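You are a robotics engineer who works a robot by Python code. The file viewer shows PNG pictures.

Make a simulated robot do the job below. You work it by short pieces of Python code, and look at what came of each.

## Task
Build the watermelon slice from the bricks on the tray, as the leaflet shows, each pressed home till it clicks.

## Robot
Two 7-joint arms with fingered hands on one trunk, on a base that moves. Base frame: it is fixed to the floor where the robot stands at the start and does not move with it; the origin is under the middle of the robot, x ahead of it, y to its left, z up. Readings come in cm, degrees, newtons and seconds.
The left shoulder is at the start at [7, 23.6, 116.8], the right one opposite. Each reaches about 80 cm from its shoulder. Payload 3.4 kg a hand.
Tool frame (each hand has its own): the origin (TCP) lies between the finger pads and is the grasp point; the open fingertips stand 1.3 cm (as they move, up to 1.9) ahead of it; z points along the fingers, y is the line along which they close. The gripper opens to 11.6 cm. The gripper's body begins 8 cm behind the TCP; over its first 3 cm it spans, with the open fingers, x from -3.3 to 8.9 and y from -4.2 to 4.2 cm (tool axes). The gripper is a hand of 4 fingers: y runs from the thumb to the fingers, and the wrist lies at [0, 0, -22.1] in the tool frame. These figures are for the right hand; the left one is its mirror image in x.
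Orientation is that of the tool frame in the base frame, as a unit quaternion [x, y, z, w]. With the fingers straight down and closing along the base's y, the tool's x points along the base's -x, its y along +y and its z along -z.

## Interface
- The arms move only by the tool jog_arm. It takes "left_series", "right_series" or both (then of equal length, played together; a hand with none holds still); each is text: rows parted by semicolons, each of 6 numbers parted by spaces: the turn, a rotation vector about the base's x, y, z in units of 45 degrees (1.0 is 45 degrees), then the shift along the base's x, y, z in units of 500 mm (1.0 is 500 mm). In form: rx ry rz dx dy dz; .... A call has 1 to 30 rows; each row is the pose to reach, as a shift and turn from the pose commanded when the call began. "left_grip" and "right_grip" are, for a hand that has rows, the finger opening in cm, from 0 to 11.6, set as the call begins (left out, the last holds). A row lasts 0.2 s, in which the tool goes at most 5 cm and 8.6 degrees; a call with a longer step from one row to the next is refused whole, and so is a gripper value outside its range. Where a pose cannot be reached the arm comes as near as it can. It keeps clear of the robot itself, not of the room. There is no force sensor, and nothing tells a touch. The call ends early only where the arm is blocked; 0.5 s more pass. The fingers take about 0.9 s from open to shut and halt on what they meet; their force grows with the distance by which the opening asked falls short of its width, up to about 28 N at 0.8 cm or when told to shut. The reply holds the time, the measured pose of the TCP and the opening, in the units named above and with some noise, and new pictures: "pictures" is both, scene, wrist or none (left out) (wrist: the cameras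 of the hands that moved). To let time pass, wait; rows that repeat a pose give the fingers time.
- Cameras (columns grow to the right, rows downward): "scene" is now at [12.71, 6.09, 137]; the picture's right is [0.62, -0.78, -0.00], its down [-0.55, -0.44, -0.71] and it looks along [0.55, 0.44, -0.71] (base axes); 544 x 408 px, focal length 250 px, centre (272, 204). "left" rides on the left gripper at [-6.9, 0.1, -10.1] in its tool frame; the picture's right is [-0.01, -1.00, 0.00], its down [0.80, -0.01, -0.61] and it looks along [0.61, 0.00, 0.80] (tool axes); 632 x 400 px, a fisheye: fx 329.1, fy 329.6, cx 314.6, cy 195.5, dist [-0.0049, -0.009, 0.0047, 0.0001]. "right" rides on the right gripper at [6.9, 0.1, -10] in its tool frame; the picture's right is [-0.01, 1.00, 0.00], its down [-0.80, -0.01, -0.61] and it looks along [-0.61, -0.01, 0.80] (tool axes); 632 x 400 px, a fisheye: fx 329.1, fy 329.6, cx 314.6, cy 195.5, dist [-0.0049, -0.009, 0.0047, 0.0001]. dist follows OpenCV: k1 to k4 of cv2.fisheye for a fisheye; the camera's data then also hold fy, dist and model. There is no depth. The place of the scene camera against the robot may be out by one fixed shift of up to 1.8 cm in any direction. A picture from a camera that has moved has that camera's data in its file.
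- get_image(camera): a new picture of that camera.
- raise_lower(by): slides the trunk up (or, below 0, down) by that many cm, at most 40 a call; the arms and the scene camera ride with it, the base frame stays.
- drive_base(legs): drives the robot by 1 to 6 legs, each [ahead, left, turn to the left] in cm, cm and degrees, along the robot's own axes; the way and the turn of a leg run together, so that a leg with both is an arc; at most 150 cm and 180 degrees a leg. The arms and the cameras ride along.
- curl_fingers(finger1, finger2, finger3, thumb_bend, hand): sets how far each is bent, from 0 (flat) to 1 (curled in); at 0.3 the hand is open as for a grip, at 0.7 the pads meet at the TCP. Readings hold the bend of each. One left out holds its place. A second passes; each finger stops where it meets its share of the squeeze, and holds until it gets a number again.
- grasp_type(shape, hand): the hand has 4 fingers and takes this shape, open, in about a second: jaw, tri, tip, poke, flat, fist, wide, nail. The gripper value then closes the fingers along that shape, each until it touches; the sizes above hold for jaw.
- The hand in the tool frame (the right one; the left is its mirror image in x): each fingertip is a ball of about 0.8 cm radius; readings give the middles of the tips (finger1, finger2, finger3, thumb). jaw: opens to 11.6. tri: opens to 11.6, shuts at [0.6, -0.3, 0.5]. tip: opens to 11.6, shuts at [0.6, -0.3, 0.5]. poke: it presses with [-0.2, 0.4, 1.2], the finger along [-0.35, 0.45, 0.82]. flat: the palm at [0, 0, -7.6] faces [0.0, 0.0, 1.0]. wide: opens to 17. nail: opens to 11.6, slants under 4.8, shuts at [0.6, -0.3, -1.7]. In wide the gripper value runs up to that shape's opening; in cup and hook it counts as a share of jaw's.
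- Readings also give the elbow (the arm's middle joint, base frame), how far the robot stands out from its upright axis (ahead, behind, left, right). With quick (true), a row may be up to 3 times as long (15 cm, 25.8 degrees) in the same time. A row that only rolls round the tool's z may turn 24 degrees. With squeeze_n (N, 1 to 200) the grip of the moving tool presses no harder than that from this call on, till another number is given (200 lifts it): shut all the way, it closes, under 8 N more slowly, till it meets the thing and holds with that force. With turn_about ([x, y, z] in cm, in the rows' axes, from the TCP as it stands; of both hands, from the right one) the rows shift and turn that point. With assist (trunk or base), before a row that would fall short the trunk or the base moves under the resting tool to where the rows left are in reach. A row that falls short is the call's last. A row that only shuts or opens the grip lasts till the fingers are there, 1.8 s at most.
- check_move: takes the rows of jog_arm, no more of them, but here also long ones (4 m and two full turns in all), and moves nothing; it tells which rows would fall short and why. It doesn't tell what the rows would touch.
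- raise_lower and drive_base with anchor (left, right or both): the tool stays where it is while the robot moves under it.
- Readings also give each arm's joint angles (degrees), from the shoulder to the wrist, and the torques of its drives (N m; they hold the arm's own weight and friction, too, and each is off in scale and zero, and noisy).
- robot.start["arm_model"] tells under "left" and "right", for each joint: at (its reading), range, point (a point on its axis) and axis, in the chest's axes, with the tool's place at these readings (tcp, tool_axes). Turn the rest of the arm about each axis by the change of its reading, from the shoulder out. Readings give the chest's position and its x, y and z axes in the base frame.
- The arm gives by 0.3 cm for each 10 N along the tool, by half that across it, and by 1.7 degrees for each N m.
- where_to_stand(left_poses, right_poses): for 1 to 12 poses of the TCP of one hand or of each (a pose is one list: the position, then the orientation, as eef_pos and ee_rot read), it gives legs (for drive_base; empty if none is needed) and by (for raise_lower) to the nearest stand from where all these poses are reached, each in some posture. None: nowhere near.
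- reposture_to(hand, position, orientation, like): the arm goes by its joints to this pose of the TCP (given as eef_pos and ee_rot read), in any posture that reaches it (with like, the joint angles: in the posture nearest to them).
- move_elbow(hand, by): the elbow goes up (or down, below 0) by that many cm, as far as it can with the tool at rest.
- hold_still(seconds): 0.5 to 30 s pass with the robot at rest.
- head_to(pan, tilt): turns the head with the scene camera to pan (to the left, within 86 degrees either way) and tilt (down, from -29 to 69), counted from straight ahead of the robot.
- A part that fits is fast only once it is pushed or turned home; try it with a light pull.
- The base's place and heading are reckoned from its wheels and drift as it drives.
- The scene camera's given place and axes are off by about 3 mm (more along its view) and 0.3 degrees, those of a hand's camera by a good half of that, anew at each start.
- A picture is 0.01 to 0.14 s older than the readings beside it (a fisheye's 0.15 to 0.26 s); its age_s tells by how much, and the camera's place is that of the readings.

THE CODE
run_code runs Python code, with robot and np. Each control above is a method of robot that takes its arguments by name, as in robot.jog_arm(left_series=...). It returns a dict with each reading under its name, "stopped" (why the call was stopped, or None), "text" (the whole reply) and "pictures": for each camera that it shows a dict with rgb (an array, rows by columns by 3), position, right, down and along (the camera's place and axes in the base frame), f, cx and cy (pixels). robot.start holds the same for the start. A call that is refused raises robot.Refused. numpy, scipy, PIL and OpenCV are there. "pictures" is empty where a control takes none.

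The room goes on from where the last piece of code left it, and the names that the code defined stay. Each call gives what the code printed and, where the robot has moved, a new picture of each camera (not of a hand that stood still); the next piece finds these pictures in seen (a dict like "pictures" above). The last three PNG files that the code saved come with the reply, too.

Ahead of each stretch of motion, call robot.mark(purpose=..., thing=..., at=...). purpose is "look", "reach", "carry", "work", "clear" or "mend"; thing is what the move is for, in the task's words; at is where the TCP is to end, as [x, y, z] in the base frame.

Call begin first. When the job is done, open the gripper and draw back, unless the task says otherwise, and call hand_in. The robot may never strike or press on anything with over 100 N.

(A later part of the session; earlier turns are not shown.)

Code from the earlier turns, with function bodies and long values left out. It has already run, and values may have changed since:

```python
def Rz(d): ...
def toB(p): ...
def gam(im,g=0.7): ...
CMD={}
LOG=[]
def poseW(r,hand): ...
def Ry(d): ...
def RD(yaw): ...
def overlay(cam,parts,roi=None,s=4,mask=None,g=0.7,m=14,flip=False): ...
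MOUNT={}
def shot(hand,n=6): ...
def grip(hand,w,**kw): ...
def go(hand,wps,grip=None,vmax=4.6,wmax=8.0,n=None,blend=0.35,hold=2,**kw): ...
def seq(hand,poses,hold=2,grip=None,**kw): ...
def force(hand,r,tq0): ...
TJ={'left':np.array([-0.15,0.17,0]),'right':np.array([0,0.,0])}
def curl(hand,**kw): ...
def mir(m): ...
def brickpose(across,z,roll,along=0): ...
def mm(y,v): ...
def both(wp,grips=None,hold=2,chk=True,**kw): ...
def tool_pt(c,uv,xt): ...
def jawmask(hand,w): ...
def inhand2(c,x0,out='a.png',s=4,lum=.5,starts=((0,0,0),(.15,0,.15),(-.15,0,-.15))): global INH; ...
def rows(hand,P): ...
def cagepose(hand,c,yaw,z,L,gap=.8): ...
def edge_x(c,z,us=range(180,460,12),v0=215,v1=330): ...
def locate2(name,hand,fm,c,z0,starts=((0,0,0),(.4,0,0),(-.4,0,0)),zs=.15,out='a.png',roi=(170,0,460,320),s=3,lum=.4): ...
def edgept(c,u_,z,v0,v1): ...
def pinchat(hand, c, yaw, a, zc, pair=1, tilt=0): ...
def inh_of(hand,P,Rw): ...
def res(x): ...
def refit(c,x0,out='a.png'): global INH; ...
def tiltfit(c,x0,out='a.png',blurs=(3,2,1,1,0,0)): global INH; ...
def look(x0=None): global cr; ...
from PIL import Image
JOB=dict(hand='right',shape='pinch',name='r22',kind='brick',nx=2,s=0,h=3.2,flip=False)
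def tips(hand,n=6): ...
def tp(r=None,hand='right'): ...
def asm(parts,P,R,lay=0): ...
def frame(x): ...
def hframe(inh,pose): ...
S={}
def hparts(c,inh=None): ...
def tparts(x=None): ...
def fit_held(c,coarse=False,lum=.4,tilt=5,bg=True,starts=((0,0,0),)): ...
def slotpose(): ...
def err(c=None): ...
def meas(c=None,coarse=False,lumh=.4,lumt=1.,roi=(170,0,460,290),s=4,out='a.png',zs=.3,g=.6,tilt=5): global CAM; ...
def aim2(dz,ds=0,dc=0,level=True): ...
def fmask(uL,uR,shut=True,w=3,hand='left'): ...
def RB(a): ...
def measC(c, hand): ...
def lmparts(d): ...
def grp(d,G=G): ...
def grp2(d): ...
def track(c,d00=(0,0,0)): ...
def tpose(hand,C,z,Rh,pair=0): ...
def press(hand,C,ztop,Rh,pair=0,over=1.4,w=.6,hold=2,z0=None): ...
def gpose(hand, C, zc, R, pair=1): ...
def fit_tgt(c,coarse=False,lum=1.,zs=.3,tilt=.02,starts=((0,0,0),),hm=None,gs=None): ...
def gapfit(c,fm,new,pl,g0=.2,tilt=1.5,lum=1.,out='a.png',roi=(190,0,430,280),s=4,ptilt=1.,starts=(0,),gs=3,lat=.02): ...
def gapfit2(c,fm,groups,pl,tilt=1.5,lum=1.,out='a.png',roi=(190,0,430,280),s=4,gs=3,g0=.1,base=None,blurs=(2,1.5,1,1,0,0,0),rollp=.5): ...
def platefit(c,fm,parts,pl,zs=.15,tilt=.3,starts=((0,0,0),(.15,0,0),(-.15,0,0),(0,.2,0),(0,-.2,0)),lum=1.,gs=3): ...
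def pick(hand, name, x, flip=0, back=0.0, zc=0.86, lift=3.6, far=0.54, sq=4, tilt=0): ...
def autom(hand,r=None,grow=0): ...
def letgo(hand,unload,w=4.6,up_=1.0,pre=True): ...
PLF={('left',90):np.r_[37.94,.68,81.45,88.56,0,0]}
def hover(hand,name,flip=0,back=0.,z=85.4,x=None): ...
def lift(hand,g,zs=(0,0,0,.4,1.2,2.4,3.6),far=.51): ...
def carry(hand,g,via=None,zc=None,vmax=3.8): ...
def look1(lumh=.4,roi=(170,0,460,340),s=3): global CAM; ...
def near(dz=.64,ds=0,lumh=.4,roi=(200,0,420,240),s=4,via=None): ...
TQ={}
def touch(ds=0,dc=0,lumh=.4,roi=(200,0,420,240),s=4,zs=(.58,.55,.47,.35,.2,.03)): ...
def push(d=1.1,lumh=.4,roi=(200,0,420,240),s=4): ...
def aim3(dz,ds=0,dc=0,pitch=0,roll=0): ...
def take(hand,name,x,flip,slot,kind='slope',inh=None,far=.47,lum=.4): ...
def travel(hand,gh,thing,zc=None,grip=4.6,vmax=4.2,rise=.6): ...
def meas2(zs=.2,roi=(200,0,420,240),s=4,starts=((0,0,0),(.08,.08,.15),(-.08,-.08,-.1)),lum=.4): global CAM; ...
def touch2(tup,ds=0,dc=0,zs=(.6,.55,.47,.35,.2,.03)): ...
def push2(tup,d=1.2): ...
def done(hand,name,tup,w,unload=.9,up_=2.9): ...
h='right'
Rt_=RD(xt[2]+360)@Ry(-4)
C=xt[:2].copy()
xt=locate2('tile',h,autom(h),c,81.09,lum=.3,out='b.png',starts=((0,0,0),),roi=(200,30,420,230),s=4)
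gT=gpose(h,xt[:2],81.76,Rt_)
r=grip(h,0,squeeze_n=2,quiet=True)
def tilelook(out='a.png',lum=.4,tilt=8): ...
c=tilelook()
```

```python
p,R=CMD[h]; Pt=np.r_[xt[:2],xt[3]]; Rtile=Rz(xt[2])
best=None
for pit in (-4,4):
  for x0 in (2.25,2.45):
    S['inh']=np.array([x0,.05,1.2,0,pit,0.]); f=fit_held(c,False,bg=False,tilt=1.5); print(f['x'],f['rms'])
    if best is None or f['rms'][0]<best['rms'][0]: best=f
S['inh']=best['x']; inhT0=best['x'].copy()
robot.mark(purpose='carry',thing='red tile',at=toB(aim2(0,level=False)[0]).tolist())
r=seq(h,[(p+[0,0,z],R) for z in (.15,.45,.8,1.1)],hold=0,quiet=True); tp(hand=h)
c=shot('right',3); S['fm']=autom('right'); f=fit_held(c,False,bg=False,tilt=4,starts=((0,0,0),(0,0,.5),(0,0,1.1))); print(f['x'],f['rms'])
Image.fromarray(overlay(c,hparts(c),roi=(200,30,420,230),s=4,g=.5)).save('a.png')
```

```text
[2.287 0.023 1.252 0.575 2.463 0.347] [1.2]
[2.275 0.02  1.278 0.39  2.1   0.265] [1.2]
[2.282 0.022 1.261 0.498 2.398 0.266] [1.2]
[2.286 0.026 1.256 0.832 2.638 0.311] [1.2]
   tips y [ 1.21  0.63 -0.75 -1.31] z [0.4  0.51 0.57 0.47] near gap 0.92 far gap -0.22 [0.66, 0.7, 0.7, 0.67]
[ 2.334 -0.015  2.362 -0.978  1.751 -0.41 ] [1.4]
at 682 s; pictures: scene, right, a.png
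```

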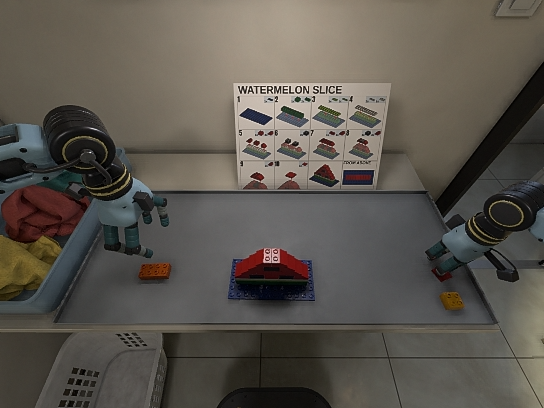

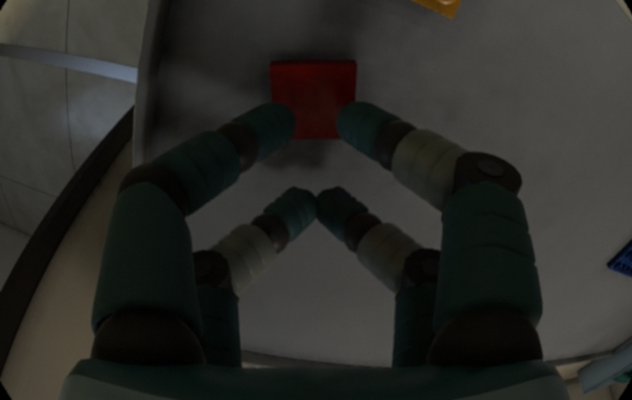

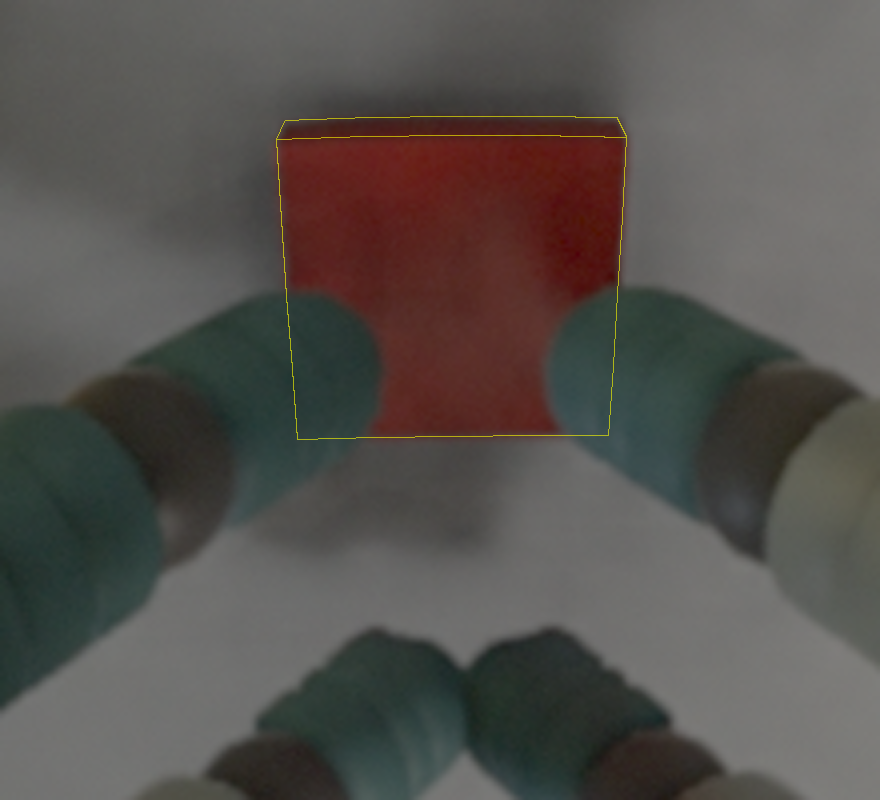

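```python
print(len(LOG)); print([k for k in LOG[-1].keys()])
for i,r in enumerate(LOG):
    for hh in ('right',):
        T=r.get(hh+'_fingertips')
        if T is None: continue
        T=np.array(T)
        if abs(T[0,0]-1.9)>.35 or T[0,2]<0.0:
            print(i,round(r['time'],0) if 'time' in r else '',T[0].round(2),T[3].round(2),T[1].round(1),T[2].round(1),r.get(hh+'_grip',r.get(hh+'_opening')),poseW(r,hh)[0].round(2))
```

```text
361
['stopped', 'text', 'time_s', 'left_eef_pos', 'left_ee_rot', 'left_gripper_width', 'left_shape', 'left_bend', 'left_fingertips', 'left_joint angles', 'left_joint torques', 'left_elbow', 'right_eef_pos', 'right_ee_rot', 'right_gripper_width', 'right_shape', 'right_bend', 'right_fingertips', 'right_joint angles', 'right_joint torques', 'right_elbow', "right joints allow a turn about the tool's z of", 'trunk travel left (down, up)', 'robot x, y, heading', 'stands out', 'chest position', 'chest axes', 'head pan, tilt']
81  [ 1.92  2.62 -1.46] [ 1.93 -2.76 -1.53] [-2.   2.8 -1.5] [-1.9 -2.7 -1.5] None [51.31 -9.66 85.51]
82  [ 1.92  2.62 -1.46] [ 1.93 -2.76 -1.53] [-2.   2.8 -1.5] [-1.9 -2.7 -1.5] None [ 50.95 -10.05  80.39]
83  [ 1.92  2.62 -1.46] [ 1.93 -2.76 -1.53] [-2.   2.8 -1.5] [-1.9 -2.7 -1.5] None [50.97 -9.98 80.24]
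84  [ 1.85  1.73 -1.72] [ 1.94 -1.48 -1.82] [-1.9  1.7 -1.6] [-1.9 -1.8 -1.7] None [ 50.93 -10.1   80.31]
85  [ 1.94  0.62 -1.85] [ 1.88 -0.59 -1.72] [-1.8  0.6 -1.8] [-1.8 -0.6 -1.8] None [50.84 -9.91 81.78]
86  [ 1.88  0.29 -1.94] [ 1.88 -0.43 -2.04] [-1.9  0.4 -1.9] [-1.9 -0.4 -1.9] None [ 50.89 -10.03  85.16]
98  [ 1.94  2.58 -1.58] [ 1.86 -2.63 -1.73] [-1.9  2.6 -1.6] [-2.  -2.6 -1.7] None [50.95 -9.89 82.67]
99  [ 1.94  2.58 -1.58] [ 2.   -2.59 -1.58] [-1.9  2.6 -1.6] [-2.  -2.6 -1.7] None [50.97 -9.97 80.08]
100  [ 1.94  2.58 -1.58] [ 1.88 -2.68 -1.7 ] [-1.9  2.6 -1.7] [-2.  -2.6 -1.7] None [ 51.01 -10.    80.06]
101  [ 1.98  1.94 -1.82] [ 1.91 -1.85 -1.76] [-1.9  1.9 -1.8] [-1.8 -1.9 -1.6] None [ 50.98 -10.03  80.08]
102  [ 1.85  1.79 -1.83] [ 1.84 -1.66 -1.83] [-2.   1.8 -1.9] [-1.9 -1.7 -1.9] None [51.03 -9.99 80.18]
103  [ 1.96  2.18 -1.8 ] [ 1.9  -2.24 -1.76] [-1.9  2.2 -1.8] [-2.  -2.2 -1.8] None [51.15 -9.82 79.85]
104  [ 1.94  2.18 -1.68] [ 1.85 -2.3  -1.67] [-1.9  2.2 -1.8] [-2.  -2.2 -1.8] None [ 51.09 -10.11  80.57]
105  [ 1.89  2.13 -1.73] [ 1.74 -2.1  -1.8 ] [-1.8  2.1 -1.8] [-2.  -2.  -1.8] None [ 50.93 -10.02  80.05]
106  [ 1.88  1.98 -1.78] [ 1.81 -2.01 -1.77] [-1.9  2.  -1.6] [-1.9 -2.  -1.6] None [ 50.98 -10.09  80.75]
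107  [ 1.88  1.98 -1.78] [ 1.81 -2.01 -1.77] [-1.9  2.  -1.6] [-1.9 -2.  -1.6] None [ 50.96 -10.04  80.23]
108  [ 1.94  0.99 -2.08] [ 1.83 -1.23 -2.05] [-2.  1. -2.] [-2.  -1.  -2.1] None [50.95 -9.7  80.18]
109  [ 1.93  1.44 -1.76] [ 1.93 -1.41 -1.83] [-1.9  1.4 -1.8] [-1.9 -1.4 -1.8] None [ 51.02 -10.13  81.04]
110  [ 1.91  2.34 -1.64] [ 1.92 -2.24 -1.79] [-1.9  2.4 -1.7] [-1.9 -2.3 -1.7] None [51.2  -9.97 80.03]
111  [ 1.91  1.84 -1.8 ] [ 1.89 -1.85 -1.77] [-1.9  1.8 -1.8] [-1.9 -1.7 -1.8] None [51.3  -9.94 80.25]
112  [ 1.91  1.84 -1.8 ] [ 1.89 -1.85 -1.77] [-1.9  1.8 -1.8] [-1.9 -1.7 -1.8] None [51.3  -9.94 80.26]
113  [ 1.89  1.59 -1.78] [ 1.93 -1.6  -1.81] [-1.9  1.7 -1.6] [-1.9 -1.6 -1.6] None [51.22 -9.81 81.25]
114  [ 1.89  1.59 -1.78] [ 1.93 -1.6  -1.81] [-1.9  1.6 -1.8] [-2.  -1.6 -1.8] None [51.09 -9.95 80.51]
115  [ 1.88  1.39 -1.89] [ 1.81 -1.42 -1.86] [-1.9  1.4 -1.9] [-1.9 -1.3 -1.9] None [ 51.06 -10.09  80.42]
116  [ 1.92  1.3  -1.82] [ 1.87 -1.31 -1.66] [-1.9  1.2 -1.8] [-1.9 -1.2 -1.8] None [51.12 -9.93 81.45]
117  [ 1.91  2.46 -1.69] [ 1.95 -2.3  -1.73] [-1.8  2.3 -1.7] [-1.9 -2.3 -1.7] None [ 51.11 -10.05  80.07]
118  [ 1.92  1.   -1.93] [ 1.94 -1.13 -1.95] [-1.9  1.  -1.9] [-1.9 -1.  -1.9] None [51.15 -9.97 80.4 ]
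119  [ 1.88  1.01 -1.76] [ 1.83 -1.19 -1.85] [-1.8  1.1 -1.8] [-1.9 -1.1 -1.8] None [ 51.16 -10.1   81.57]
120  [ 1.97  1.19 -1.82] [ 1.83 -1.19 -1.85] [-1.9  1.2 -1.8] [-2.  -1.2 -1.8] None [ 51.07 -10.17  82.7 ]
121  [ 1.97  1.19 -1.82] [ 1.83 -1.19 -1.85] [-1.9  1.2 -1.8] [-2.  -1.2 -1.8] None [50.11 -8.91 85.69]
at 682 s; pictures: none, as the robot has not moved
```

```python
for i in range(70,215):
    r=LOG[i]; T=np.array(r['right_fingertips']); p,R=poseW(r,'right')
    P=p+T@R.T
    print(i,round(r['time_s']),r['right_shape'],'w %.2f'%r['right_gripper_width'],'near %.2f far %.2f'%(T[0,1]-T[3,1]-1.6,T[1,1]-T[2,1]-1.6),'f1',P[0].round(2),'th',P[3].round(2),'z2 %.2f %.2f'%(P[1,2],P[2,2]),'tilt %.0f'%np.degrees(np.arccos(-R[2,2])))
import os; print(os.listdir('.'))
```

```text
2
145 285 jaw w 2.41 near 2.51 far 2.44 f1 [ 27.28 -15.88  82.37] th [ 26.98 -11.78  82.41] z2 83.29 83.17 tilt 12
146 287 jaw w 3.60 near 3.71 far 3.57 f1 [ 26.93 -16.53  80.75] th [ 26.48 -11.23  80.71] z2 81.56 81.63 tilt 12
147 288 jaw w 2.98 near 2.96 far 2.66 f1 [ 26.93 -16.14  80.8 ] th [ 26.48 -11.61  80.98] z2 81.70 81.71 tilt 12
148 289 jaw w 3.07 near 3.01 far 2.97 f1 [ 26.91 -16.19  81.41] th [ 26.43 -11.6   81.49] z2 82.19 82.25 tilt 12
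149 290 jaw w 3.16 near 3.00 far 2.97 f1 [ 26.96 -16.34  82.17] th [ 26.5  -11.76  82.09] z2 82.95 83.02 tilt 12
150 291 jaw w 3.81 near 3.68 far 3.79 f1 [ 26.59 -16.72  81.05] th [ 26.13 -11.46  80.98] z2 81.85 81.81 tilt 12
151 292 jaw w 1.66 near 1.39 far 1.47 f1 [ 26.41 -15.59  81.22] th [ 26.06 -12.62  81.19] z2 82.04 81.93 tilt 12
152 294 jaw w 1.44 near 1.52 far 1.57 f1 [ 27.21 -15.46  82.95] th [ 26.94 -12.35  82.9 ] z2 83.77 83.86 tilt 12
153 298 jaw w 4.51 near 4.59 far 4.51 f1 [ 51.69 -28.51  84.92] th [ 45.5  -28.42  84.95] z2 84.92 84.97 tilt 0
154 300 jaw w 4.51 near 4.59 far 4.51 f1 [ 51.65 -27.88  81.71] th [ 45.46 -27.8   81.76] z2 81.71 81.78 tilt 0
155 301 jaw w 1.46 near 2.47 far 0.56 f1 [ 50.95 -27.92  81.95] th [ 46.88 -27.91  82.02] z2 82.00 82.04 tilt 0
156 302 jaw w 1.37 near 2.30 far -0.28 f1 [ 50.8  -27.83  81.92] th [ 46.9  -27.85  82.01] z2 82.06 82.06 tilt 0
157 302 jaw w 1.28 near 1.72 far -1.14 f1 [ 50.52 -27.81  81.8 ] th [ 47.2  -27.89  81.9 ] z2 81.75 82.40 tilt 0
158 304 fingers w 1.87 near 1.76 far 5.10 f1 [ 50.43 -27.89  81.9 ] th [ 47.07 -27.81  81.85] z2 81.82 81.81 tilt 0
159 308 fingers w 1.87 near 1.76 far 5.16 f1 [ 46.37 -36.82  83.97] th [ 47.63 -33.71  83.9 ] z2 83.96 83.85 tilt 0
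160 309 fingers w 1.87 near 1.76 far 5.16 f1 [ 46.54 -37.3   83.42] th [ 47.82 -34.19  83.33] z2 83.37 83.24 tilt 1
161 311 fingers w 1.90 near 1.86 far 5.16 f1 [ 46.51 -37.29  82.2 ] th [ 47.78 -34.08  82.09] z2 82.12 81.97 tilt 1
162 312 fingers w 1.89 near 1.71 far 5.16 f1 [ 46.64 -37.27  84.43] th [ 47.85 -34.19  84.36] z2 84.40 84.27 tilt 1
163 315 fingers w 1.90 near 1.71 far 5.16 f1 [ 33.   -15.11  84.17] th [ 32.71 -11.82  84.13] z2 84.15 84.09 tilt 0
164 316 fingers w 1.90 near 1.71 far 5.16 f1 [ 33.06 -14.94  83.58] th [ 32.77 -11.65  83.5 ] z2 83.50 83.33 tilt 2
165 318 fingers w 1.91 near 1.71 far 5.16 f1 [ 32.97 -14.94  82.8 ] th [ 32.66 -11.64  82.71] z2 82.70 82.53 tilt 2
166 319 fingers w 1.91 near 1.68 far 5.16 f1 [ 33.03 -14.94  82.64] th [ 32.58 -11.69  82.66] z2 82.51 82.35 tilt 2
167 325 jaw w 4.30 near 4.29 far 4.32 f1 [ 36.38 -30.63  89.51] th [ 32.71 -35.24  89.5 ] z2 89.44 89.33 tilt 0
168 326 jaw w 4.30 near 4.29 far 4.32 f1 [ 36.38 -30.63  89.51] th [ 32.71 -35.24  89.5 ] z2 89.44 89.33 tilt 0
169 328 jaw w 4.30 near 4.29 far 4.32 f1 [ 36.39 -30.62  89.51] th [ 32.72 -35.23  89.5 ] z2 89.44 89.33 tilt 0
170 330 jaw w 4.30 near 4.29 far 4.32 f1 [ 36.39 -30.62  89.51] th [ 32.72 -35.23  89.5 ] z2 89.44 89.33 tilt 0
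171 334 jaw w 4.30 near 4.29 far 4.32 f1 [ 36.37 -30.42  89.49] th [ 32.71 -35.03  89.48] z2 89.42 89.31 tilt 0
172 335 jaw w 4.30 near 4.29 far 4.32 f1 [ 36.37 -30.42  89.49] th [ 32.71 -35.03  89.48] z2 89.42 89.31 tilt 0
173 336 jaw w 4.30 near 4.29 far 4.32 f1 [ 36.37 -30.42  89.49] th [ 32.71 -35.03  89.48] z2 89.42 89.31 tilt 0
174 339 jaw w 4.30 near 4.29 far 4.32 f1 [ 36.34 -30.45  89.48] th [ 32.67 -35.06  89.47] z2 89.41 89.30 tilt 0
175 341 jaw w 4.30 near 4.29 far 4.32 f1 [ 36.32 -30.44  89.49] th [ 32.66 -35.06  89.48] z2 89.42 89.31 tilt 0
176 342 jaw w 4.30 near 4.29 far 4.32 f1 [ 36.33 -30.45  89.49] th [ 32.67 -35.06  89.48] z2 89.42 89.31 tilt 0
177 344 jaw w 4.30 near 4.29 far 4.32 f1 [ 36.31 -30.49  89.46] th [ 32.64 -35.1   89.45] z2 89.39 89.28 tilt 0
178 345 jaw w 4.30 near 4.29 far 4.32 f1 [ 36.3  -30.47  89.47] th [ 32.63 -35.08  89.46] z2 89.40 89.29 tilt 0
179 348 jaw w 4.30 near 4.29 far 4.32 f1 [ 36.34 -30.45  89.47] th [ 32.67 -35.06  89.46] z2 89.40 89.29 tilt 0
180 351 jaw w 4.30 near 4.29 far 4.32 f1 [ 36.11 -30.56  89.49] th [ 32.45 -35.17  89.48] z2 89.43 89.31 tilt 0
181 352 jaw w 4.30 near 4.29 far 4.32 f1 [ 36.35 -30.42  89.44] th [ 32.68 -35.03  89.42] z2 89.36 89.24 tilt 0
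182 355 jaw w 4.30 near 4.29 far 4.32 f1 [ 36.38 -30.39  89.4 ] th [ 32.71 -35.    89.38] z2 89.32 89.20 tilt 0
183 356 jaw w 4.30 near 4.29 far 4.32 f1 [ 36.34 -30.43  89.39] th [ 32.67 -35.04  89.37] z2 89.31 89.19 tilt 0
184 357 jaw w 4.30 near 4.29 far 4.32 f1 [ 36.38 -30.39  89.4 ] th [ 32.71 -35.    89.38] z2 89.32 89.20 tilt 0
185 359 jaw w 4.30 near 4.29 far 4.32 f1 [ 36.38 -30.39  89.39] th [ 32.71 -35.    89.37] z2 89.31 89.19 tilt 0
186 360 jaw w 4.30 near 4.29 far 4.32 f1 [ 36.38 -30.39  89.4 ] th [ 32.71 -35.    89.38] z2 89.32 89.20 tilt 0
187 364 jaw w 4.30 near 4.29 far 4.32 f1 [ 36.38 -30.58  89.51] th [ 32.71 -35.2   89.49] z2 89.43 89.31 tilt 0
188 365 jaw w 4.30 near 4.29 far 4.32 f1 [ 36.38 -30.58  89.51] th [ 32.71 -35.2   89.49] z2 89.43 89.31 tilt 0
189 367 jaw w 4.30 near 4.29 far 4.32 f1 [ 36.36 -30.58  89.51] th [ 32.69 -35.19  89.49] z2 89.43 89.31 tilt 0
190 368 jaw w 4.30 near 4.29 far 4.32 f1 [ 36.31 -30.53  89.46] th [ 32.64 -35.14  89.44] z2 89.38 89.26 tilt 0
191 369 jaw w 4.30 near 4.29 far 4.32 f1 [ 36.34 -30.55  89.48] th [ 32.67 -35.16  89.46] z2 89.40 89.28 tilt 0
192 371 jaw w 4.30 near 4.29 far 4.32 f1 [ 36.51 -30.46  89.36] th [ 32.84 -35.07  89.34] z2 89.28 89.16 tilt 0
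193 375 jaw w 4.30 near 4.29 far 4.32 f1 [ 36.15 -30.44  89.5 ] th [ 32.48 -35.05  89.48] z2 89.44 89.32 tilt 0
194 376 jaw w 4.30 near 4.29 far 4.32 f1 [ 36.1  -30.43  89.54] th [ 32.43 -35.04  89.52] z2 89.48 89.36 tilt 0
195 378 jaw w 4.30 near 4.29 far 4.32 f1 [ 36.17 -30.45  89.37] th [ 32.5  -35.06  89.36] z2 89.31 89.19 tilt 0
196 380 jaw w 4.30 near 4.29 far 4.32 f1 [ 36.42 -30.5   89.44] th [ 32.75 -35.11  89.42] z2 89.36 89.24 tilt 0
197 382 jaw w 4.30 near 4.29 far 4.32 f1 [ 36.43 -30.54  89.41] th [ 32.76 -35.15  89.39] z2 89.33 89.21 tilt 0
198 385 jaw w 4.30 near 4.29 far 4.32 f1 [ 36.07 -30.46  89.5 ] th [ 32.39 -35.06  89.48] z2 89.42 89.30 tilt 0
199 388 jaw w 4.30 near 4.29 far 4.32 f1 [ 36.37 -30.55  89.43] th [ 32.71 -35.16  89.42] z2 89.36 89.25 tilt 0
200 391 jaw w 4.30 near 4.29 far 4.32 f1 [ 36.23 -30.5   89.64] th [ 32.57 -35.11  89.62] z2 89.56 89.44 tilt 0
201 393 jaw w 4.30 near 4.29 far 4.32 f1 [ 36.39 -30.44  89.5 ] th [ 32.72 -35.05  89.49] z2 89.43 89.32 tilt 0
202 396 jaw w 4.30 near 4.29 far 4.32 f1 [ 36.03 -30.59  89.57] th [ 32.36 -35.2   89.55] z2 89.51 89.39 tilt 0
203 397 jaw w 4.30 near 4.29 far 4.32 f1 [ 36.34 -30.56  89.5 ] th [ 32.67 -35.17  89.49] z2 89.43 89.32 tilt 0
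204 398 jaw w 4.30 near 4.29 far 4.32 f1 [ 36.34 -30.55  89.47] th [ 32.67 -35.17  89.46] z2 89.40 89.29 tilt 0
205 402 jaw w 4.30 near 4.29 far 4.32 f1 [ 36.38 -30.42  89.57] th [ 32.71 -35.03  89.56] z2 89.50 89.39 tilt 0
206 403 jaw w 4.30 near 4.29 far 4.32 f1 [ 36.37 -30.43  89.57] th [ 32.7  -35.04  89.56] z2 89.50 89.39 tilt 0
207 404 jaw w 4.30 near 4.29 far 4.32 f1 [ 36.36 -30.43  89.56] th [ 32.69 -35.04  89.55] z2 89.49 89.38 tilt 0
208 406 jaw w 4.30 near 4.29 far 4.32 f1 [ 36.38 -30.42  89.57] th [ 32.71 -35.03  89.56] z2 89.50 89.39 tilt 0
209 407 jaw w 4.30 near 4.29 far 4.32 f1 [ 36.37 -30.42  89.57] th [ 32.71 -35.03  89.56] z2 89.50 89.39 tilt 0
210 410 jaw w 4.30 near 4.29 far 4.32 f1 [ 36.38 -30.47  89.54] th [ 32.71 -35.08  89.53] z2 89.47 89.36 tilt 0
211 411 jaw w 4.30 near 4.29 far 4.32 f1 [ 36.38 -30.47  89.55] th [ 32.71 -35.08  89.54] z2 89.48 89.37 tilt 0
212 413 jaw w 4.30 near 4.29 far 4.32 f1 [ 36.35 -30.46  89.55] th [ 32.68 -35.07  89.54] z2 89.48 89.37 tilt 0
213 414 jaw w 4.30 near 4.29 far 4.32 f1 [ 36.27 -30.49  89.43] th [ 32.6  -35.1   89.42] z2 89.36 89.25 tilt 0
214 416 jaw w 4.30 near 4.29 far 4.32 f1 [ 36.3  -30.56  89.55] th [ 32.63 -35.17  89.54] z2 89.48 89.37 tilt 0
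['now.json', '.link', '.new', 'a.png', '.mark', 'c.png', '.shown', 'printed.txt', 'pics', 'b.png', 'fitlib.py']
at 682 s; pictures: none, as the robot has not moved
```

```python
for i in list(range(72,81))+list(range(87,98))+list(range(122,153)):
    r=LOG[i]; T=np.array(r['right_fingertips']); p,R=poseW(r,'right')
    P=p+T@R.T
    print(i,round(r['time_s']),r['right_shape'],'near %.2f far %.2f'%(T[0,1]-T[3,1]-1.6,T[1,1]-T[2,1]-1.6),'f1',P[0].round(1),'z %.2f %.2f | %.2f %.2f'%(P[0,2],P[3,2],P[1,2],P[2,2]),'tilt %.0f'%np.degrees(np.arccos(-R[2,2])))
for i in range(len(LOG)-8,len(LOG)):
    r=LOG[i]; T=np.array(r['right_fingertips']); p,R=poseW(r,'right'); P=p+T@R.T
    print(i,round(r['time_s'],1),'near %.2f far %.2f'%(T[0,1]-T[3,1]-1.6,T[1,1]-T[2,1]-1.6),'z %.2f %.2f | %.2f %.2f'%(P[0,2],P[3,2],P[1,2],P[2,2]))
```

```text
72 158 jaw near 0.76 far 0.54 f1 [36.  -9.4 82.5] z 82.55 82.59 | 83.74 84.16 tilt 21
73 170 jaw near 0.77 far 0.54 f1 [35.9 -9.4 82.6] z 82.58 82.59 | 83.73 84.16 tilt 21
74 173 jaw near 0.65 far 0.54 f1 [36.  -9.4 82.5] z 82.54 82.60 | 83.73 84.16 tilt 21
75 178 jaw near 0.79 far 0.82 f1 [35.8 -9.4 84.8] z 84.79 84.83 | 86.05 86.03 tilt 20
76 181 jaw near 4.72 far 4.53 f1 [ 50.3 -13.3  84. ] z 83.97 84.08 | 83.95 83.96 tilt 0
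77 183 jaw near 4.72 far 4.64 f1 [ 50.4 -13.2  81.7] z 81.69 81.84 | 81.68 81.70 tilt 0
78 184 jaw near 1.32 far 1.23 f1 [ 51.4 -12.2  82.1] z 82.11 82.06 | 82.04 82.04 tilt 0
79 186 jaw near -0.47 far -0.49 f1 [ 52.1 -11.5  83. ] z 83.03 83.14 | 83.14 83.04 tilt 0
80 188 jaw near -0.47 far -0.52 f1 [ 52.1 -11.5  85. ] z 85.03 85.14 | 85.14 85.05 tilt nan
87 202 jaw near 3.91 far 3.95 f1 [ 49.8 -13.2  83.7] z 83.67 83.48 | 83.55 83.51 tilt 0
88 203 jaw near 3.91 far 3.94 f1 [ 49.8 -13.1  81.8] z 81.80 81.66 | 81.75 81.65 tilt 0
89 204 jaw near 1.85 far 1.82 f1 [ 50.8 -12.4  82.2] z 82.16 81.96 | 82.02 82.05 tilt 0
90 205 jaw near 3.80 far 3.75 f1 [ 50.  -13.2  81.7] z 81.71 81.70 | 81.65 81.80 tilt 0
91 206 jaw near 2.25 far 2.39 f1 [ 50.5 -12.7  82. ] z 82.01 82.05 | 82.03 82.10 tilt 0
92 208 jaw near 3.82 far 3.57 f1 [ 49.9 -13.   81.9] z 81.87 81.87 | 81.86 81.88 tilt 0
93 209 fingers near 3.29 far 3.43 f1 [ 50.1 -12.9  81.9] z 81.88 81.86 | 81.84 81.86 tilt 0
94 210 fingers near 2.87 far 3.19 f1 [ 50.2 -12.8  81.8] z 81.82 81.82 | 81.82 81.80 tilt 0
95 211 fingers near 2.74 far 3.04 f1 [ 50.2 -12.8  81.8] z 81.84 81.93 | 81.83 81.82 tilt 0
96 212 fingers near 2.53 far 2.84 f1 [ 50.3 -12.8  81.7] z 81.74 81.78 | 81.76 81.72 tilt 0
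97 214 jaw near 4.24 far 4.23 f1 [ 49.6 -13.1  85. ] z 84.98 84.97 | 85.00 84.94 tilt 0
122 249 jaw near 2.63 far 2.72 f1 [51.2 -6.5 83.1] z 83.14 83.11 | 83.18 83.17 tilt 0
123 250 jaw near 2.63 far 2.72 f1 [51.2 -6.  81.8] z 81.82 81.79 | 81.86 81.85 tilt 0
124 255 jaw near 2.55 far 2.54 f1 [ 38.8 -15.6  81.8] z 81.79 81.86 | 81.84 81.85 tilt 0
125 257 jaw near 3.58 far 3.46 f1 [ 57.  -14.   83.4] z 83.42 83.44 | 83.41 83.44 tilt 0
126 258 fingers near 0.93 far 3.46 f1 [ 56.6 -12.7  83.5] z 83.48 83.45 | 83.36 83.41 tilt 0
127 262 fingers near 0.93 far 3.46 f1 [ 37.1 -15.   81.7] z 81.72 81.70 | 81.58 81.65 tilt 0
128 264 fingers near 0.93 far 3.46 f1 [ 34.3 -15.   81.9] z 81.90 81.88 | 81.77 81.83 tilt 0
129 264 fingers near 0.93 far 3.46 f1 [ 34.4 -14.9  83.5] z 83.53 83.51 | 83.40 83.46 tilt 0
130 266 jaw near 4.40 far 4.36 f1 [ 28.9 -18.   83.5] z 83.55 83.48 | 83.51 83.46 tilt 0
131 267 jaw near 4.40 far 4.36 f1 [ 27.1 -18.3  80.9] z 80.91 80.82 | 81.67 81.59 tilt 12
132 268 jaw near 4.40 far 4.36 f1 [ 27.3 -18.3  80.9] z 80.93 80.83 | 81.68 81.60 tilt 12
133 270 jaw near -0.47 far -0.53 f1 [ 26.7 -16.1  80.7] z 80.71 80.80 | 81.66 81.65 tilt 12
134 271 jaw near 0.37 far 0.46 f1 [ 26.8 -16.3  80.7] z 80.70 80.69 | 81.54 81.55 tilt 12
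135 272 jaw near 1.00 far 1.08 f1 [ 26.9 -16.7  80.7] z 80.68 80.69 | 81.63 81.48 tilt 12
136 273 jaw near 1.47 far 1.37 f1 [ 27.  -16.9  80.7] z 80.72 80.77 | 81.58 81.52 tilt 12
137 273 jaw near 1.47 far 1.37 f1 [ 27.  -16.9  80.7] z 80.72 80.77 | 81.58 81.52 tilt 12
138 274 jaw near 1.97 far 2.03 f1 [ 27.1 -17.1  80.8] z 80.78 80.75 | 81.54 81.51 tilt 12
139 275 jaw near 2.69 far 2.63 f1 [ 27.2 -17.4  80.7] z 80.70 80.70 | 81.54 81.53 tilt 12
140 276 jaw near 2.69 far 2.63 f1 [ 27.2 -17.4  80.7] z 80.70 80.70 | 81.54 81.53 tilt 12
141 279 jaw near 3.43 far 3.52 f1 [ 27.  -16.9  80.6] z 80.62 80.66 | 81.44 81.45 tilt 12
142 280 jaw near 4.40 far 4.39 f1 [ 26.7 -16.3  80.7] z 80.72 80.73 | 81.66 81.60 tilt 12
143 281 jaw near 4.40 far 4.39 f1 [ 27.  -17.1  80.9] z 80.95 80.99 | 81.90 81.87 tilt 12
144 283 jaw near 2.51 far 2.33 f1 [ 26.8 -16.2  81. ] z 81.00 81.04 | 81.91 81.95 tilt 12
145 285 jaw near 2.51 far 2.44 f1 [ 27.3 -15.9  82.4] z 82.37 82.41 | 83.29 83.17 tilt 12
146 287 jaw near 3.71 far 3.57 f1 [ 26.9 -16.5  80.8] z 80.75 80.71 | 81.56 81.63 tilt 12
147 288 jaw near 2.96 far 2.66 f1 [ 26.9 -16.1  80.8] z 80.80 80.98 | 81.70 81.71 tilt 12
148 289 jaw near 3.01 far 2.97 f1 [ 26.9 -16.2  81.4] z 81.41 81.49 | 82.19 82.25 tilt 12
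149 290 jaw near 3.00 far 2.97 f1 [ 27.  -16.3  82.2] z 82.17 82.09 | 82.95 83.02 tilt 12
150 291 jaw near 3.68 far 3.79 f1 [ 26.6 -16.7  81.1] z 81.05 80.98 | 81.85 81.81 tilt 12
151 292 jaw near 1.39 far 1.47 f1 [ 26.4 -15.6  81.2] z 81.22 81.19 | 82.04 81.93 tilt 12
152 294 jaw near 1.52 far 1.57 f1 [ 27.2 -15.5  82.9] z 82.95 82.90 | 83.77 83.86 tilt 12
353 675.7 near 4.04 far 4.03 z 82.17 82.24 | 82.61 82.50
354 676.4 near 4.04 far 4.03 z 81.93 82.00 | 82.37 82.26
355 677.2 near 4.04 far 4.03 z 81.92 81.99 | 82.36 82.25
356 677.8 near 4.04 far 4.03 z 81.64 81.71 | 82.08 81.97
357 678.3 near 4.04 far 4.03 z 81.61 81.67 | 82.03 81.93
358 679.0 near 3.92 far 4.03 z 81.67 81.81 | 82.11 82.00
359 680.4 near 3.01 far 0.19 z 81.88 81.91 | 82.10 82.10
360 681.9 near 0.92 far -0.22 z 83.00 82.92 | 83.13 83.07
at 682 s; pictures: none, as the robot has not moved
```

```python
h='right'; robot.mark(purpose='mend',thing='red tile',at=toB(gT[0]).tolist())
p,R=CMD[h]
r=seq(h,[(p,R),(p,R),(p-[0,0,.3],R),(p-[0,0,.7],R),(gT[0]+[0,0,.1],R),(gT[0]+[0,0,.0],R)],hold=1,grip=3.9,squeeze_n=200,quiet=True); tp(hand=h); print(force(h,r,TQ[h]))
def tl(tag,starts=((0,0,0),(0,0,.25)),n=4,tilt=2):
    c=shot('right',n); S['fm']=autom('right'); f=fit_held(c,False,bg=False,tilt=tilt,starts=starts); print(tag,'t %.1f'%LOG[-1]['time_s'],f['x'],f['rms'])
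    IM.append(overlay(c,hparts(c),roi=(220,40,410,180),s=3,g=.5)); return c
IM=[]; S['inh']=inhT0.copy(); tl('open')
r=grip(h,2.85,squeeze_n=4,quiet=True); tp(hand=h); print(force(h,r,TQ[h])); tl('closed')
r=seq(h,[(gT[0]+[0,0,.25],R)],hold=0,quiet=True); tp(hand=h); print(force(h,r,TQ[h])); tl('up .25')
r=seq(h,[(gT[0]+[0,0,.5],R)],hold=0,quiet=True); tp(hand=h); print(force(h,r,TQ[h])); tl('up .5')
Image.fromarray(np.vstack([np.hstack(IM[:2]),np.hstack(IM[2:4])])).save('a.png')
```

```text
tips y [ 2.69  2.78 -2.72 -2.67] z [0.48 0.48 0.51 0.55] near gap 3.76 far gap 3.90 [0.57, 0.57, 0.57, 0.57]
(array([-1.303,  0.447,  3.161]), np.float64(1.9403093177872404))
open t 683.8 [ 2.284 -0.026  1.245  0.29   2.64   0.085] [1.4]
   tips y [ 1.99  1.89 -1.9  -2.27] z [0.4  0.37 0.46 0.4 ] near gap 2.66 far gap 2.19 [0.62, 0.63, 0.63, 0.6]
(array([-0.286,  0.526,  1.358]), np.float64(1.0628952679123151))
closed t 684.9 [2.24  0.011 1.269 1.23  2.249 0.189] [1.3]
   tips y [ 1.99  2.01 -2.03 -2.04] z [0.4  0.36 0.39 0.51] near gap 2.43 far gap 2.44 [0.62, 0.62, 0.62, 0.61]
(array([-0.905,  0.457, -0.275]), np.float64(-1.1362431924153022))
up .25 t 685.7 [2.259 0.035 1.389 1.274 2.777 0.225] [1.1]
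   tips y [ 2.21  2.15 -2.19 -2.26] z [0.45 0.48 0.57 0.44] near gap 2.87 far gap 2.74 [0.6, 0.6, 0.6, 0.61]
(array([ 1.929,  0.702, -2.206]), np.float64(-0.4955696658025693))
up .5 t 686.5 [2.329 0.017 1.702 1.278 2.799 0.347] [1.1]
at 687 s; pictures: scene, right, a.png
```

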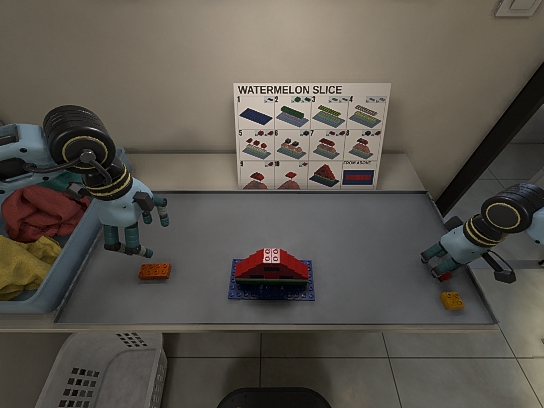

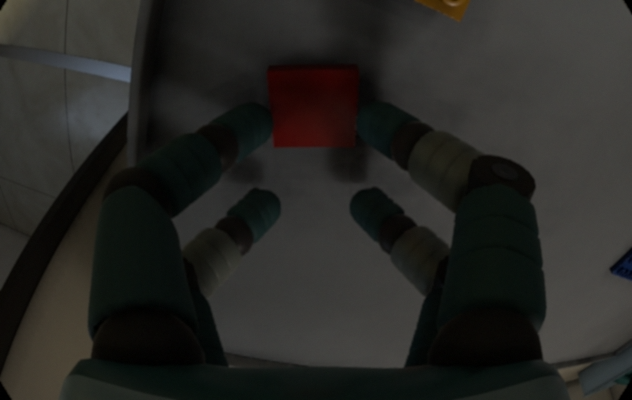

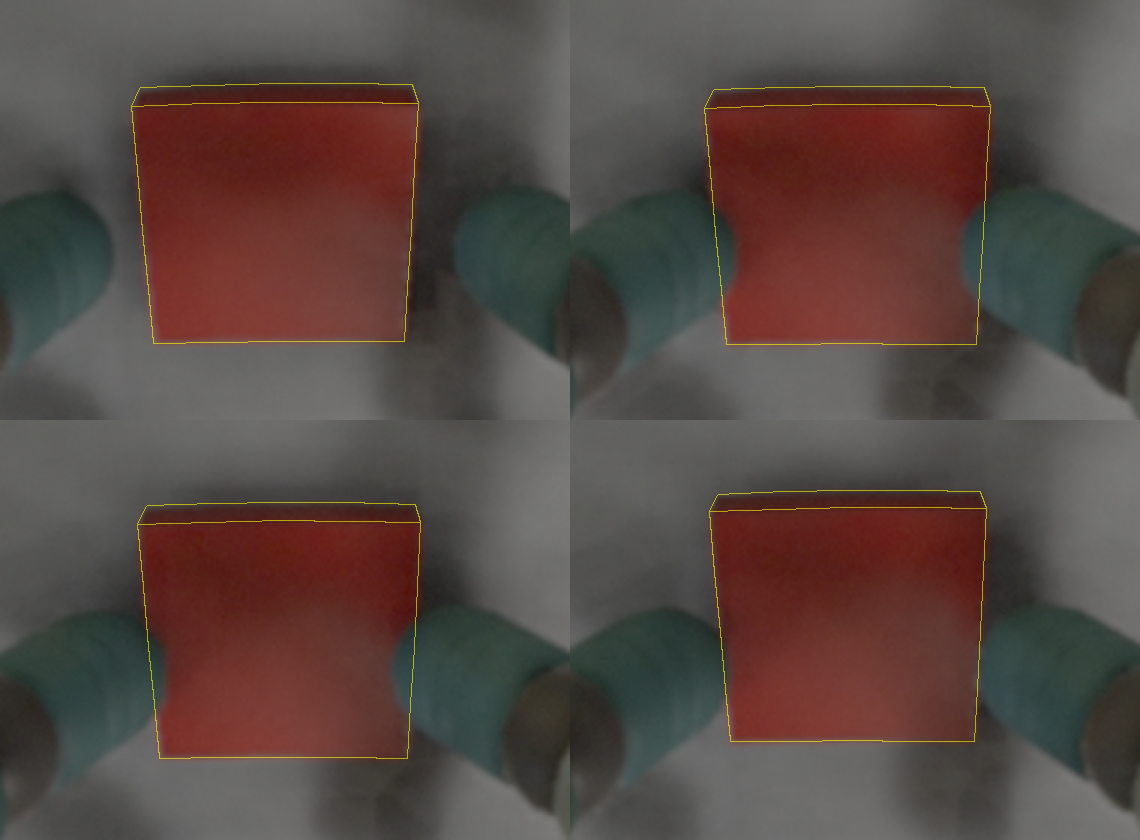

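```python
p,R=CMD[h]; IM=[]
g1=(gT[0]+[0,0,.2],R)
r=seq(h,[(p,R),(p,R),(g1[0]+[0,0,.1],R),g1],hold=1,grip=3.8,squeeze_n=200,quiet=True); tp(hand=h); print(force(h,r,TQ[h]))
S['inh']=inhT0+[0,0,.15,0,0,0]; tl('open')
r=grip(h,0,squeeze_n=2,quiet=True); tp(hand=h); print(force(h,r,TQ[h])); tl('closed')
Image.fromarray(np.hstack(IM[:2])).save('a.png')
```

```text
tips y [ 2.7   2.63 -2.7  -2.65] z [0.51 0.42 0.46 0.56] near gap 3.75 far gap 3.73 [0.57, 0.57, 0.57, 0.57]
(array([ 0.656, -0.097,  0.021]), np.float64(0.6397353503129501))
open t 688.2 [2.3   0.063 1.405 0.878 3.16  0.225] [1.4]
   tips y [ 2.21  1.22 -0.86 -1.99] z [0.53 0.51 0.49 0.47] near gap 2.60 far gap 0.48 [0.6, 0.67, 0.69, 0.62]
(array([-0.073,  0.131,  2.288]), np.float64(2.2161836180521877))
closed t 689.4 [2.297 0.159 1.397 0.675 2.68  0.295] [1.1]
at 689 s; pictures: scene, right, a.png
```

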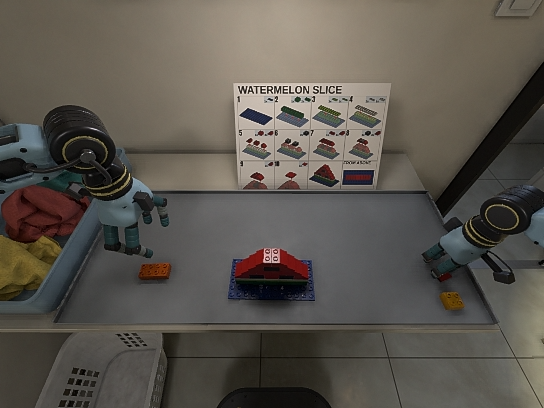

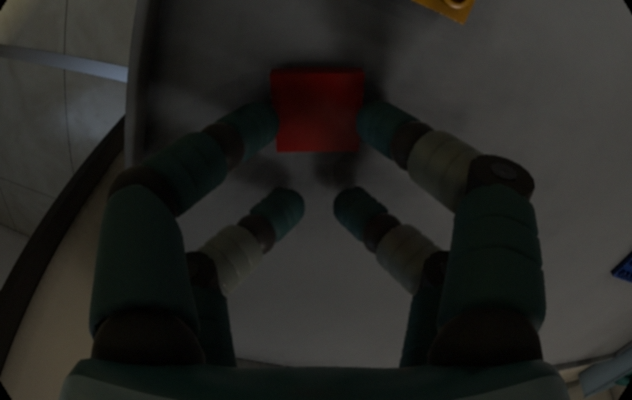

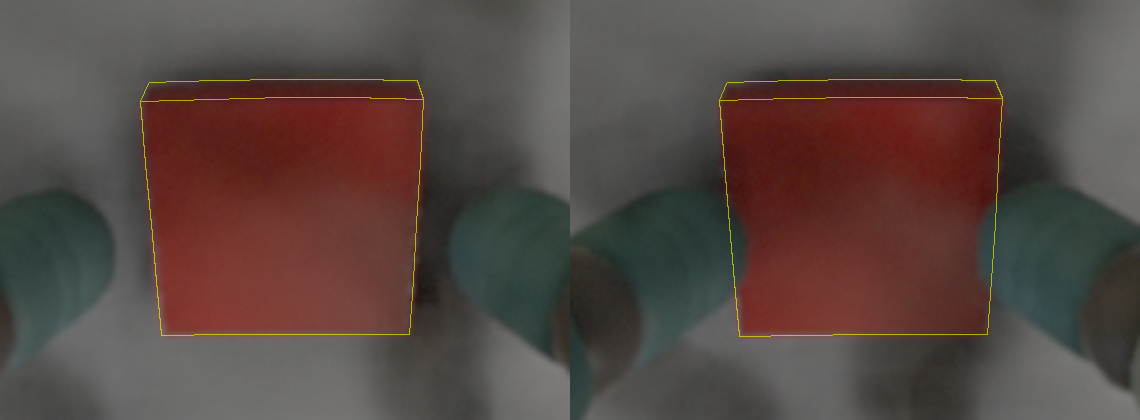

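```python
p,R=CMD[h]; IM=[]
r=seq(h,[(p+[0,0,z],R) for z in (.8,1.6)],hold=0,quiet=True); tp(hand=h)
tl('up 1.6',starts=((0,0,0),(0,0,.5),(0,0,1.0),(0,0,1.6)),n=2)
Image.fromarray(IM[0]).save('a.png')
```

```text
tips y [ 1.4   0.75 -0.63 -1.35] z [0.47 0.62 0.49 0.41] near gap 1.15 far gap -0.22 [0.66, 0.7, 0.7, 0.66]
up 1.6 t 690.5 [2.373 0.138 2.897 1.06  3.006 0.398] [1.2]
at 690 s; pictures: scene, right, a.png
```

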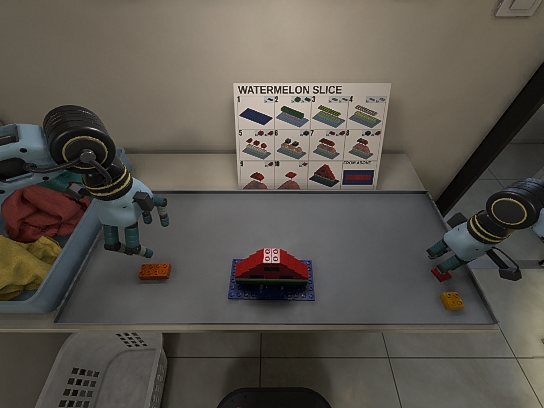

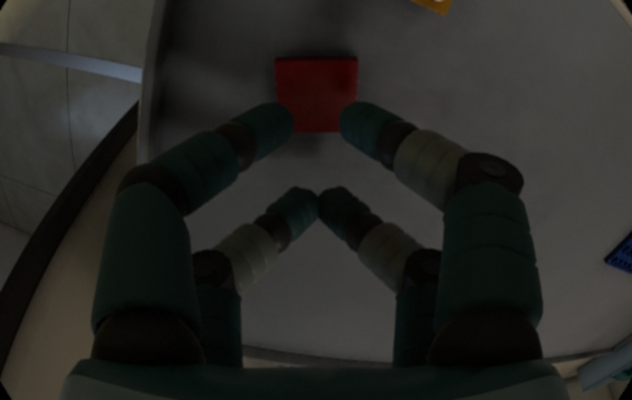

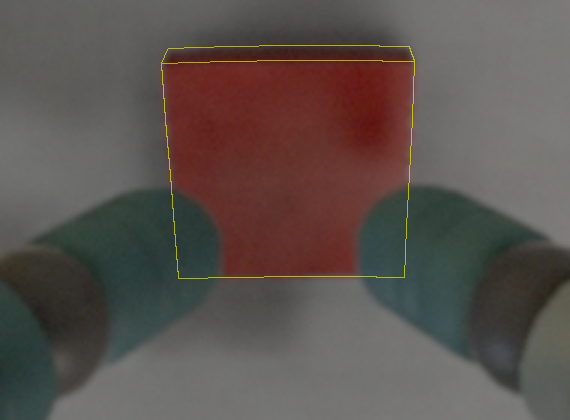

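```python
cA=shot('right',10); TA=np.array(LOG[-1]['right_fingertips'])
r=grip(h,4.4,squeeze_n=200,quiet=True); tp(hand=h); TB=np.array(r['right_fingertips'])
cB=shot('right',12)
def crop(c,roi,s,g=.5): return np.array(Image.fromarray(gam(c['rgb'],g)).crop(roi).resize(((roi[2]-roi[0])*s,(roi[3]-roi[1])*s),Image.BICUBIC))
Image.fromarray(crop(cB,(190,85,440,250),5)).save('a.png'); Image.fromarray(crop(cA,(190,85,440,250),5)).save('b.png')
print(MOUNT['right']); print(TA,TB, r['right_gripper_width'])
```

```text
tips y [ 3.06  3.02 -3.01 -2.98] z [0.49 0.46 0.51 0.49] near gap 4.44 far gap 4.43 [0.55, 0.55, 0.55, 0.54]
(array([[-0.009, -0.796, -0.606],
       [ 1.   , -0.007, -0.006],
       [ 0.001, -0.606,  0.796]]), array([  6.87,   0.12, -10.05]))
[[ 1.8   1.4   0.47]
 [-1.88  0.75  0.62]
 [-1.87 -0.63  0.49]
 [ 1.88 -1.35  0.41]] [[ 1.92  3.06  0.49]
 [-1.83  3.02  0.46]
 [-1.82 -3.01  0.51]
 [ 1.87 -2.98  0.49]] 4.37
at 691 s; pictures: scene, right, a.png, b.png
```

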